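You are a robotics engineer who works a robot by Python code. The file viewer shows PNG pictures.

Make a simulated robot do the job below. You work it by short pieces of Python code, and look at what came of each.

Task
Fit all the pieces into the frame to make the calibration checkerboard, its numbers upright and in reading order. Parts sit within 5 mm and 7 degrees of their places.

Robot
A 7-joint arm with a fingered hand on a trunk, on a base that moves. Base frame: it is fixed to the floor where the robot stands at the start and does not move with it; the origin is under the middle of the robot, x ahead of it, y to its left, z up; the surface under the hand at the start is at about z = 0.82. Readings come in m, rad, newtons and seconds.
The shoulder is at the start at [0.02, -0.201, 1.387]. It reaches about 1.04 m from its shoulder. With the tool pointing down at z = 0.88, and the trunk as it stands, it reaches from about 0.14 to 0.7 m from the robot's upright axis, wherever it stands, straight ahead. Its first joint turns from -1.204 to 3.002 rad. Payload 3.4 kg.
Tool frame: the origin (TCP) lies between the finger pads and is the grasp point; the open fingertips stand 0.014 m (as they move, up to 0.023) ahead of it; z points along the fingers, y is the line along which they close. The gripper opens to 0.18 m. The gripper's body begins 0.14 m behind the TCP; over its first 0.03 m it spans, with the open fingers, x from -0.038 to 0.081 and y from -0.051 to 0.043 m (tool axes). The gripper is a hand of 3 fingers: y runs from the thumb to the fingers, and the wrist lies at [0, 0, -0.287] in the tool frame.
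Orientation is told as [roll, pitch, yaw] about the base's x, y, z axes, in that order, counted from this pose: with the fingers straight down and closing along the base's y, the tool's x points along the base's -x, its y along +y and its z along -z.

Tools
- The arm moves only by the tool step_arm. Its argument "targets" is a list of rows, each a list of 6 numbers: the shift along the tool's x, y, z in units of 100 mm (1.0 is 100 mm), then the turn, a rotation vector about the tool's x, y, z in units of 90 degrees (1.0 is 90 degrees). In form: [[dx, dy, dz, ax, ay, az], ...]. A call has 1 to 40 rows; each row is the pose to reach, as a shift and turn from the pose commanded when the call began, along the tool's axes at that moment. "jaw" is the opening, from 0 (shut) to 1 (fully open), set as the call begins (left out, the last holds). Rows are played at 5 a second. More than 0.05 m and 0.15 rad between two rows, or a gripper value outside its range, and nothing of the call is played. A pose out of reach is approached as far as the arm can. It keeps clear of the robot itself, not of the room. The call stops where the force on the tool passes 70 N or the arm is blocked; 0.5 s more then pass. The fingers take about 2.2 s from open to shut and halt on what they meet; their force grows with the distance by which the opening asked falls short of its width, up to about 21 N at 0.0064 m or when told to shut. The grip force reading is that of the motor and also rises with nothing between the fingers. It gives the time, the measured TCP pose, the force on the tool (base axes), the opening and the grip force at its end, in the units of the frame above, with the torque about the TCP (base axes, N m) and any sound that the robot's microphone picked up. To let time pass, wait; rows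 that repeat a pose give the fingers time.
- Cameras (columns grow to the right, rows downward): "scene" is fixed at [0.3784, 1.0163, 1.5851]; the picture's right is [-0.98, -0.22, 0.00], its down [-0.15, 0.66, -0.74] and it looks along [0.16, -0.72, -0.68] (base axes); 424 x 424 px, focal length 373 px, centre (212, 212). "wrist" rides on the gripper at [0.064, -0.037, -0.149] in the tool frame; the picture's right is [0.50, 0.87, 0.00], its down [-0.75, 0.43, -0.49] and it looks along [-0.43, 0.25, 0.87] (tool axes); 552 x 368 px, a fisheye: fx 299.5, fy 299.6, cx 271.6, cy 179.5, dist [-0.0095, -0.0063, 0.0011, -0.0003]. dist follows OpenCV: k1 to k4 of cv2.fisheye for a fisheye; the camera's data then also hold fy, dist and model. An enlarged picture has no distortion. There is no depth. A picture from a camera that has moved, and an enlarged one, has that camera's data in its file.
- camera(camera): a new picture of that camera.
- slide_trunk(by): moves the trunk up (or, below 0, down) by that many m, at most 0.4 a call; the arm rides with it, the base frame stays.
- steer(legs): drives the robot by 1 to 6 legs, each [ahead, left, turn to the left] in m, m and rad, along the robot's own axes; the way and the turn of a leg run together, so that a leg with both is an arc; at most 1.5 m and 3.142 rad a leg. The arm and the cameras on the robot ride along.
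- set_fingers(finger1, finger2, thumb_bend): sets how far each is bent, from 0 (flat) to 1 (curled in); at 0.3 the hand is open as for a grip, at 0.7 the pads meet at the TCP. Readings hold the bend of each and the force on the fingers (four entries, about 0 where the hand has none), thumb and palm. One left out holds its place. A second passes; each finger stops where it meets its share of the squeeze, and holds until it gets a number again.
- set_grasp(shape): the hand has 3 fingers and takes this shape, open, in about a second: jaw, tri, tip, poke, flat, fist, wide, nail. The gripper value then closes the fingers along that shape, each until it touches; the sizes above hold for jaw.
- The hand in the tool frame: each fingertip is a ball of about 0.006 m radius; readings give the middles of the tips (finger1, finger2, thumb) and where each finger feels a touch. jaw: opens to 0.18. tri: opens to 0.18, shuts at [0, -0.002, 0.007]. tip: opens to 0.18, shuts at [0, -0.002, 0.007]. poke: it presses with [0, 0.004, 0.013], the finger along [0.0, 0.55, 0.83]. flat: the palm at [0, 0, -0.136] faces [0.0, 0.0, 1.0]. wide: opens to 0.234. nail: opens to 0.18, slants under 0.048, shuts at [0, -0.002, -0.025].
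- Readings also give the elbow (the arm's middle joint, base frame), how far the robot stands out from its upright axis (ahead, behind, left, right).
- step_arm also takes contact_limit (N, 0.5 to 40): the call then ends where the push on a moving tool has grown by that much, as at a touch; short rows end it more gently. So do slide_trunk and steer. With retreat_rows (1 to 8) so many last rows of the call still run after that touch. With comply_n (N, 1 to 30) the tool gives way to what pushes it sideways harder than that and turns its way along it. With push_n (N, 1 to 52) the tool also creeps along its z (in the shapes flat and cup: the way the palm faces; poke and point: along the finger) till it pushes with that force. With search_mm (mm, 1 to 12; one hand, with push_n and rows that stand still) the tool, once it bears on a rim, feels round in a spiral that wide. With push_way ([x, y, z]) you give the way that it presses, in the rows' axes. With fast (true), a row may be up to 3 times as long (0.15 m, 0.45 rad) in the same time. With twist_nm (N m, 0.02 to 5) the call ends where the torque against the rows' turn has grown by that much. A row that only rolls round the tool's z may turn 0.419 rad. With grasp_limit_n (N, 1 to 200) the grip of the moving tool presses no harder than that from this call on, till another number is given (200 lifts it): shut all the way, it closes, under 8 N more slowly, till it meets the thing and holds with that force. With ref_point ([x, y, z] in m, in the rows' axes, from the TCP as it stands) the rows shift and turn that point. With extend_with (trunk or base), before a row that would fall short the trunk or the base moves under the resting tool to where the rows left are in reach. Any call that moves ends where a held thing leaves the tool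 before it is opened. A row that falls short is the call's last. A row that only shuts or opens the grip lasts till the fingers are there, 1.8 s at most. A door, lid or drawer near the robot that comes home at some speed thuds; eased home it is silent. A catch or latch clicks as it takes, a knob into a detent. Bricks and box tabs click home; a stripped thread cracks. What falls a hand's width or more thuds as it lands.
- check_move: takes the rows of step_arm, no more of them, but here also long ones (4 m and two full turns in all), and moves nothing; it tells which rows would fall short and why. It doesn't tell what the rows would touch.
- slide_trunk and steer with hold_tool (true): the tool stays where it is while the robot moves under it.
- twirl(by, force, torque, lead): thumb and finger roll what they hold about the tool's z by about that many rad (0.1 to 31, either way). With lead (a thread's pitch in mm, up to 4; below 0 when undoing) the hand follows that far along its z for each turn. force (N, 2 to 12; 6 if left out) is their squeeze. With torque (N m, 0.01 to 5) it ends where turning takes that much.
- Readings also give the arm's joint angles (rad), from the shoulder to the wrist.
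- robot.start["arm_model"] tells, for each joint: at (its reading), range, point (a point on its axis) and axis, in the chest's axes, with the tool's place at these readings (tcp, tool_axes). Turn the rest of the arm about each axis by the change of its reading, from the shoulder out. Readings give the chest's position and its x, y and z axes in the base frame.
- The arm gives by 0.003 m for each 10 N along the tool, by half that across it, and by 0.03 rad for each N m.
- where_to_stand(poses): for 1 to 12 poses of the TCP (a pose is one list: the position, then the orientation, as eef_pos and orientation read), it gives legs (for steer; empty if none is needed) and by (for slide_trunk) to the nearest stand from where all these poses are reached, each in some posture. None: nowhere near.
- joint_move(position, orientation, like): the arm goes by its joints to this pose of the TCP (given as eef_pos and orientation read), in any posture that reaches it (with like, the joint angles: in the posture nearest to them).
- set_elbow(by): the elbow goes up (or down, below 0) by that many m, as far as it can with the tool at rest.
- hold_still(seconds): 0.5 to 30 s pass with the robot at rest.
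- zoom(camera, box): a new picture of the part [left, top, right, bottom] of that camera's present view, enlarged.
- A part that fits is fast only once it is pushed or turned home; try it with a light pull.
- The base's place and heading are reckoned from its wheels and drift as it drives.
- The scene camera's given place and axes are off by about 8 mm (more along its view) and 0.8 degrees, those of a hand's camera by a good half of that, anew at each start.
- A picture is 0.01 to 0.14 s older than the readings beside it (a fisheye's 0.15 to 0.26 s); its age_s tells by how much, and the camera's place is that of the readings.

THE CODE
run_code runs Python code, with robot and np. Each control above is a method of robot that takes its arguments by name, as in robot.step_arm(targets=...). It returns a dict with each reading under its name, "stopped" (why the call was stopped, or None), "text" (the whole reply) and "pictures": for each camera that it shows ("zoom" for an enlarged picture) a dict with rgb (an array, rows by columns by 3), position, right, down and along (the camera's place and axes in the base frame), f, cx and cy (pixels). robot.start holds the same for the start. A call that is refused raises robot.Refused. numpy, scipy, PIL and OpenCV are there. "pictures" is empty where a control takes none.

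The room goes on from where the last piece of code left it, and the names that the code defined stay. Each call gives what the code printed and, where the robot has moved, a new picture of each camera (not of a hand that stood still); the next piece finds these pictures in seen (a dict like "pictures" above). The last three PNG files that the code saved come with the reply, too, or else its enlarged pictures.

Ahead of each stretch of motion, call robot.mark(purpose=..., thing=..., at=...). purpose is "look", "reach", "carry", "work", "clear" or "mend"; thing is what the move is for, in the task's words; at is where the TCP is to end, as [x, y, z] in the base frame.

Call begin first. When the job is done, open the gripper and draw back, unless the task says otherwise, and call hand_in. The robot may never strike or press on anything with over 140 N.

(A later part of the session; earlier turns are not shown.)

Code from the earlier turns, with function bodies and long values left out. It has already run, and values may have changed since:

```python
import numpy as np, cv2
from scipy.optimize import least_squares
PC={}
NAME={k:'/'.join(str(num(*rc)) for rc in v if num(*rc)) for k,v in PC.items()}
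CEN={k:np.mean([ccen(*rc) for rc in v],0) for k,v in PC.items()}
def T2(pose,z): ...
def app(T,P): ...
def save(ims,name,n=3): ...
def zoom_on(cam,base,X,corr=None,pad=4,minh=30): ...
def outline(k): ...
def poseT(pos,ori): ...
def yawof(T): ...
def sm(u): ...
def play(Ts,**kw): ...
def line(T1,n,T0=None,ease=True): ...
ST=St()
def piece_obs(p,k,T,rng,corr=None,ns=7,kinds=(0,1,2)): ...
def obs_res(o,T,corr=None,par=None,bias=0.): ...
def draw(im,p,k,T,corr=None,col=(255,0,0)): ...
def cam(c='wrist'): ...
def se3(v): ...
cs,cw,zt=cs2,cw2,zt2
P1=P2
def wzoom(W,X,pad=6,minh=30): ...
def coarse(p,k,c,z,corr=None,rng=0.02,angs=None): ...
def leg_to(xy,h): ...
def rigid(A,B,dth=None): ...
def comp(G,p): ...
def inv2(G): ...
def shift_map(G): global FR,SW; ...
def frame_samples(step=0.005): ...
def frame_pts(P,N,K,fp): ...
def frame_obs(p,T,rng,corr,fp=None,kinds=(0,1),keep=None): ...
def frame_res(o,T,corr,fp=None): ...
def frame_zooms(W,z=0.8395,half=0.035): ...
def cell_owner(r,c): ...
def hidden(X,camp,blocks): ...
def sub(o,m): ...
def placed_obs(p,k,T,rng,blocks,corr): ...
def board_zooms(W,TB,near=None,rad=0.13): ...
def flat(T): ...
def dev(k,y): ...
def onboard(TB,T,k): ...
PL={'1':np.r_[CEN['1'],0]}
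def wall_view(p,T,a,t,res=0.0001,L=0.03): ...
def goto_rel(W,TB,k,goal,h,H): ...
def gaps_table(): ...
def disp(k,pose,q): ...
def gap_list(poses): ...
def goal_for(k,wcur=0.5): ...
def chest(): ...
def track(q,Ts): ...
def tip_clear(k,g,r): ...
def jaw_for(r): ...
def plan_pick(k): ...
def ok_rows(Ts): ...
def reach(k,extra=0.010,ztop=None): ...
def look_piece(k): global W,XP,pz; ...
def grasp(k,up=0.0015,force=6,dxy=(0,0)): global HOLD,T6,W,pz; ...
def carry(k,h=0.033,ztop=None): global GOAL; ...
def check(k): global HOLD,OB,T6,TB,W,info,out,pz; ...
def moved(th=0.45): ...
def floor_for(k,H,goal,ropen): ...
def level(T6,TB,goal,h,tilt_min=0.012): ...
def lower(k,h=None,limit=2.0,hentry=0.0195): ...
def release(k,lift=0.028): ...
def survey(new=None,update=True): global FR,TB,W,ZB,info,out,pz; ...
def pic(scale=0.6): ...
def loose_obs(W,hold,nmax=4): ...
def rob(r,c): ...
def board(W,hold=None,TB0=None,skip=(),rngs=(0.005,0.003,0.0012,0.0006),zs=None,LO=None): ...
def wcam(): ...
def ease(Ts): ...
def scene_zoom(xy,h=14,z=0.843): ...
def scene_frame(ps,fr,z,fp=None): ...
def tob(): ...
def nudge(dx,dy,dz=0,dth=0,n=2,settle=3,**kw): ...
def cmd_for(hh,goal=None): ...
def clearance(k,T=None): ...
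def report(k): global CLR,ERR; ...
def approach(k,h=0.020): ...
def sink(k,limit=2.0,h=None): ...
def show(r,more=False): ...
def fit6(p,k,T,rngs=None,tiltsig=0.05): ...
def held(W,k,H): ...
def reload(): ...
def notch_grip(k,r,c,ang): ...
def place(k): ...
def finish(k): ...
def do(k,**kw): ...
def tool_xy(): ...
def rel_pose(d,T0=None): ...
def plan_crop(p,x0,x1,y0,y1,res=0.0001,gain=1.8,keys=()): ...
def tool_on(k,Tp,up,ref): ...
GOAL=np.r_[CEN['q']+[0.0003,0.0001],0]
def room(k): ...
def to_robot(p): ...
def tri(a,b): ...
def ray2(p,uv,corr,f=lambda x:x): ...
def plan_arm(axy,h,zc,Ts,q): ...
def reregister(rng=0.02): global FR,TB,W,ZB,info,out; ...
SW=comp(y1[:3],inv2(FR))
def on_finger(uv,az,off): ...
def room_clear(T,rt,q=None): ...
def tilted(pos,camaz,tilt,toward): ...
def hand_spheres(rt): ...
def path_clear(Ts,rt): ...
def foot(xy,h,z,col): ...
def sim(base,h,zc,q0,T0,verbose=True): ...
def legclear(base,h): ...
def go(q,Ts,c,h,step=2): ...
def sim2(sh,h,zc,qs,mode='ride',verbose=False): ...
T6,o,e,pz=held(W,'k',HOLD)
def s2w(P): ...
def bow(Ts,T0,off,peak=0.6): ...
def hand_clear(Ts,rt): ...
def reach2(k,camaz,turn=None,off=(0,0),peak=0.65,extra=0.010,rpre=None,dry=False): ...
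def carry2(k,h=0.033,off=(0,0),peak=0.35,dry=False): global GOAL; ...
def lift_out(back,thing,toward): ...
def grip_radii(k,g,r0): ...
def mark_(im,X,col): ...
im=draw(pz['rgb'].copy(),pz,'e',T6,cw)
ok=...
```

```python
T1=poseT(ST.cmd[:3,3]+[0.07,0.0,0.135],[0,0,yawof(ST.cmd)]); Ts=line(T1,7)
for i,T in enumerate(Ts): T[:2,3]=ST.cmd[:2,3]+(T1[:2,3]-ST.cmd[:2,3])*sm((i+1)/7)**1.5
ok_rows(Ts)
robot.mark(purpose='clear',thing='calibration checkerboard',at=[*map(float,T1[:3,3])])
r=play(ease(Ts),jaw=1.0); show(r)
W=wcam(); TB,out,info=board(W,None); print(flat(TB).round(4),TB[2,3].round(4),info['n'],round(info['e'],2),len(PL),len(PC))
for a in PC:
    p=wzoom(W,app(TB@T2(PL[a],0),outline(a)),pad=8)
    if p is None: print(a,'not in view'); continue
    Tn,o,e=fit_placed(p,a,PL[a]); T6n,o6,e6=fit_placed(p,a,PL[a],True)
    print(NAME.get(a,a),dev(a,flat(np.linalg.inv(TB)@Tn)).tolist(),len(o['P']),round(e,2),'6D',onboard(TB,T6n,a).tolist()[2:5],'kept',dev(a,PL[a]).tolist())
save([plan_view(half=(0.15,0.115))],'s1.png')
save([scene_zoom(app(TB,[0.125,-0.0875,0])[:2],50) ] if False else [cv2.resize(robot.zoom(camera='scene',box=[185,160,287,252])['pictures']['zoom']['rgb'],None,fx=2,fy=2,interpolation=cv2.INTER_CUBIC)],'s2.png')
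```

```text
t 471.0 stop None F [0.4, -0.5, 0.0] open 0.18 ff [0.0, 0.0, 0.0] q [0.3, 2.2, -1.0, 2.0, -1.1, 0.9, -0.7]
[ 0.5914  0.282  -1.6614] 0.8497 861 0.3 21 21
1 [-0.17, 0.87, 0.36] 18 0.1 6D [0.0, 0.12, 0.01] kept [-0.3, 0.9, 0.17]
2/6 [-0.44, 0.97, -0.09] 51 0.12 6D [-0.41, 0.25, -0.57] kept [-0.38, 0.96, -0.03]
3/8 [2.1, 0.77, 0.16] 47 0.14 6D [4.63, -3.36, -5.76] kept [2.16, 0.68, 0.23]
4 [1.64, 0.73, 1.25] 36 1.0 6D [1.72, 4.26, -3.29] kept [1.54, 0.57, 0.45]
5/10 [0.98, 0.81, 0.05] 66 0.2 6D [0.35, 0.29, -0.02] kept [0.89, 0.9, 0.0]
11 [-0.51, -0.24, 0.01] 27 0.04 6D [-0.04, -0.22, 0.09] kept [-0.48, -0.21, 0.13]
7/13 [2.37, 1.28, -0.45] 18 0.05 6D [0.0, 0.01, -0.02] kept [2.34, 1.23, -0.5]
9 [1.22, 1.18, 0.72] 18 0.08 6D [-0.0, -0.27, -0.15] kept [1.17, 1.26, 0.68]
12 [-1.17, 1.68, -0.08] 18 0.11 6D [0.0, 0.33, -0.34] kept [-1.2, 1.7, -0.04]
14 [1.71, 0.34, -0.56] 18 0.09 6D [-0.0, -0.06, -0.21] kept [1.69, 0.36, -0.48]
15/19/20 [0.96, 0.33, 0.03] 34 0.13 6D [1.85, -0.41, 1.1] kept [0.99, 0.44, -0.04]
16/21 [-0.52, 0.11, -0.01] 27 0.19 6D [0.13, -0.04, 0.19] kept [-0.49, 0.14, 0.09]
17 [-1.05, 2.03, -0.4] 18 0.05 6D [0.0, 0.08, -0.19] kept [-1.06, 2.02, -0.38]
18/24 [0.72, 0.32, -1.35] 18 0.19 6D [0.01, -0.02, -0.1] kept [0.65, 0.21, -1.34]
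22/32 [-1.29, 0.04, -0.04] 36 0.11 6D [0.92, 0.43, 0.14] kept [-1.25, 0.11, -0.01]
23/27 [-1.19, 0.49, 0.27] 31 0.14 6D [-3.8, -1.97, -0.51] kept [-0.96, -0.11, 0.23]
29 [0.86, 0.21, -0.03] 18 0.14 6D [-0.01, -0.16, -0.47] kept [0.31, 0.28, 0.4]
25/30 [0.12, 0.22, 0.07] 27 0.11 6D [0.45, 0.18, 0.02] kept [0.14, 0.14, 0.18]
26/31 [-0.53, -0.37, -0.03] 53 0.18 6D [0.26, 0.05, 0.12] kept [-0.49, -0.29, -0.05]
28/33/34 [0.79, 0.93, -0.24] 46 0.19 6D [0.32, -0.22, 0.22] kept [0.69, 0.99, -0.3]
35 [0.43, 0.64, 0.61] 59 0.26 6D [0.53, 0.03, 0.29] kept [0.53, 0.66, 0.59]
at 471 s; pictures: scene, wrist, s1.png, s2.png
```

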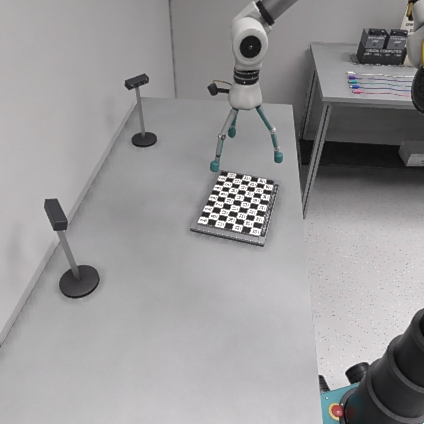

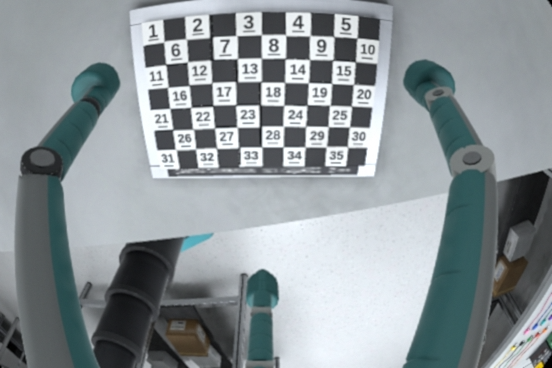

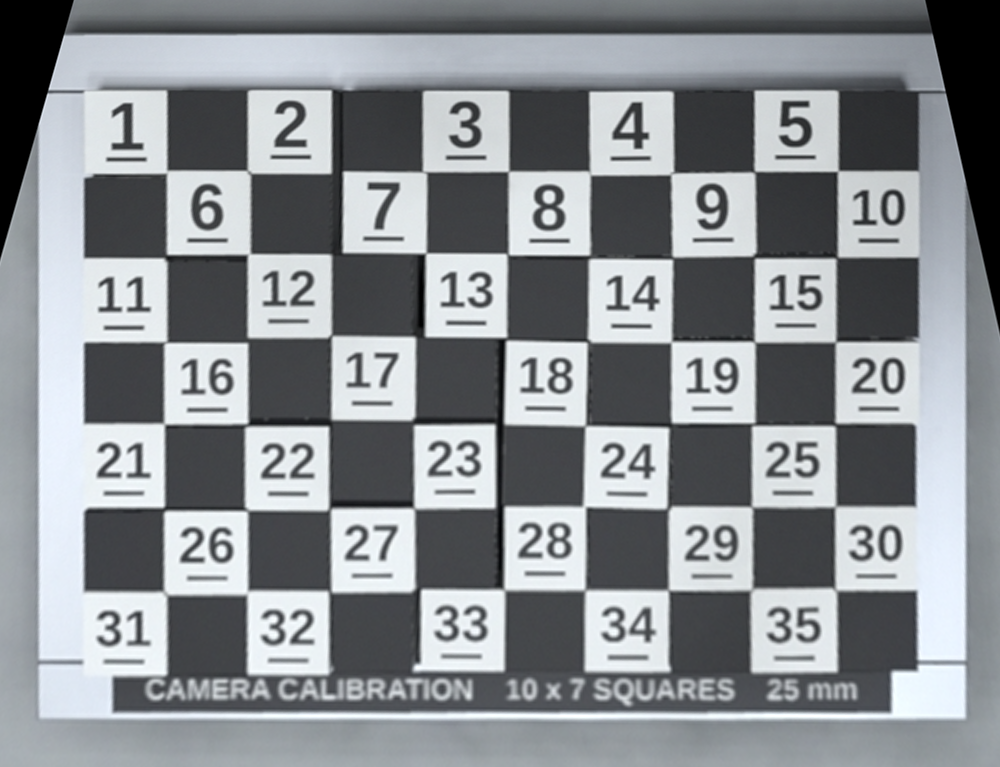

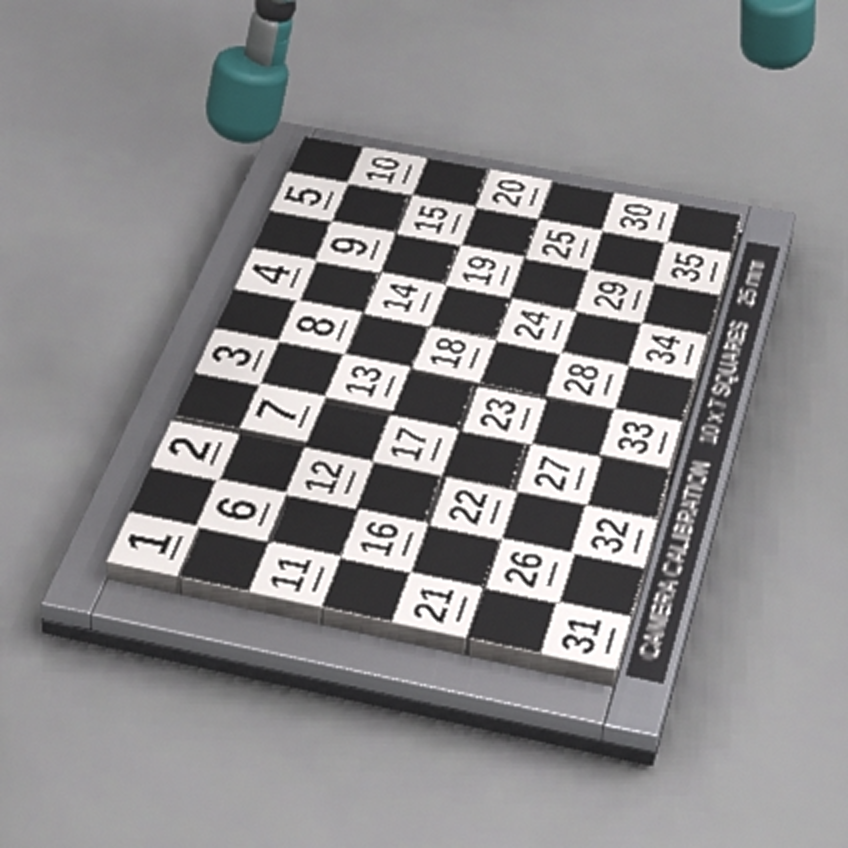

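```python
S=cam('scene'); TS=T2(comp(SW,flat(TB)),TB[2,3]); OS={}; OW={}; ZS={}
for a in PC:
    y=out[a][0] if a in out else PL[a]; PL[a]=y
    ZS[a]=zoom_on('scene',S,app(TS@T2(y,0),outline(a)),cs,pad=8,minh=35)
    p=wzoom(W,app(TB@T2(y,0),outline(a)),pad=8); OW[a]=piece_obs(p,a,TB@T2(y,0),0.0008,cw,ns=9,kinds=(0,))
ps,mx=coarse(ZS['n'],'n',flat(TS@T2(PL['n'],0)),TS[2,3],cs,rng=0.012,angs=[np.degrees(flat(TS)[2])]); TS[:2,3]+=ps[:2]-flat(TS@T2(PL['n'],0))[:2]
C=se3([.125,-.0875,0,0,0,0]); Ci=np.linalg.inv(C); v=np.zeros(6)
for rng in(0.005,0.003,0.0015,0.001):
    OS={a:piece_obs(ZS[a],a,TS@C@se3(v)@Ci@T2(PL[a],0),rng,cs,ns=9,kinds=(0,)) for a in PC if a!='1'}
    v=least_squares(lambda y:np.concatenate([obs_res(o,TS@C@se3(y)@Ci@T2(PL[a],0),cs,bias=0.3) for a,o in OS.items() if len(o['P'])]),v,loss='cauchy',f_scale=0.7,x_scale=[1e-3]*3+[.01]*3).x
TS2=TS@C@se3(v)@Ci
res={}
for a,o in OS.items():
    f=lambda y:np.r_[obs_res(o,TS2@T2(PL[a]+y[:3],y[3]),cs,bias=0.3),obs_res(OW[a],TB@T2(PL[a]+y[:3],y[3]),cw,bias=0.27)]
    s=least_squares(f,np.zeros(4),loss='cauchy',f_scale=0.5,x_scale=[1e-3,1e-3,.03,1e-3]); res[NAME[a]]=(round(s.x[3]*1e3,2),len(o['P']),len(OW[a]['P']))
print('height mm',res)
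A_=robot.start['pictures']['scene']['rgb']; save([cv2.resize(A_,None,fx=1.3,fy=1.3),cv2.resize(S['rgb'],None,fx=1.3,fy=1.3)],'s1.png')
```

```text
height mm {'2/6': (np.float64(0.02), 36, 36), '3/8': (np.float64(0.0), 27, 27), '4': (np.float64(-0.02), 18, 18), '5/10': (np.float64(0.02), 27, 27), '11': (np.float64(0.0), 18, 18), '7/13': (np.float64(-0.07), 18, 18), '9': (np.float64(-0.04), 18, 18), '12': (np.float64(-0.02), 18, 18), '14': (np.float64(0.01), 18, 18), '15/19/20': (np.float64(0.0), 27, 27), '16/21': (np.float64(0.03), 18, 18), '17': (np.float64(-0.04), 18, 18), '18/24': (np.float64(-0.02), 18, 18), '22/32': (np.float64(-0.05), 27, 27), '23/27': (np.float64(-0.14), 27, 27), '29': (np.float64(0.06), 18, 18), '25/30': (np.float64(0.07), 18, 18), '26/31': (np.float64(-0.01), 36, 36), '28/33/34': (np.float64(-0.04), 27, 27), '35': (np.float64(0.08), 27, 27)}
at 471 s; pictures: s1.png
```

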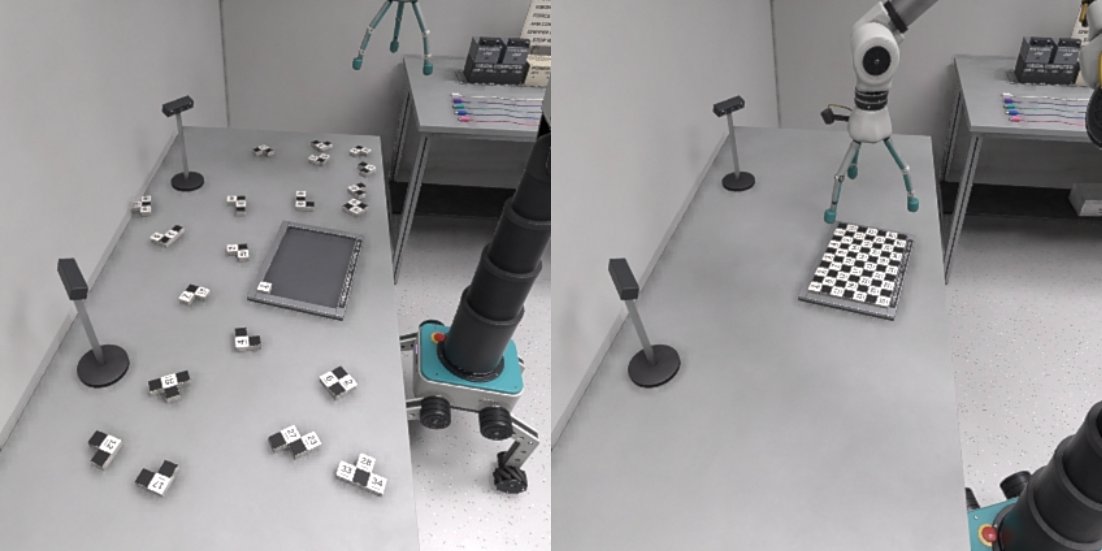

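Request:
hand_in()

```text
Handed in.
```

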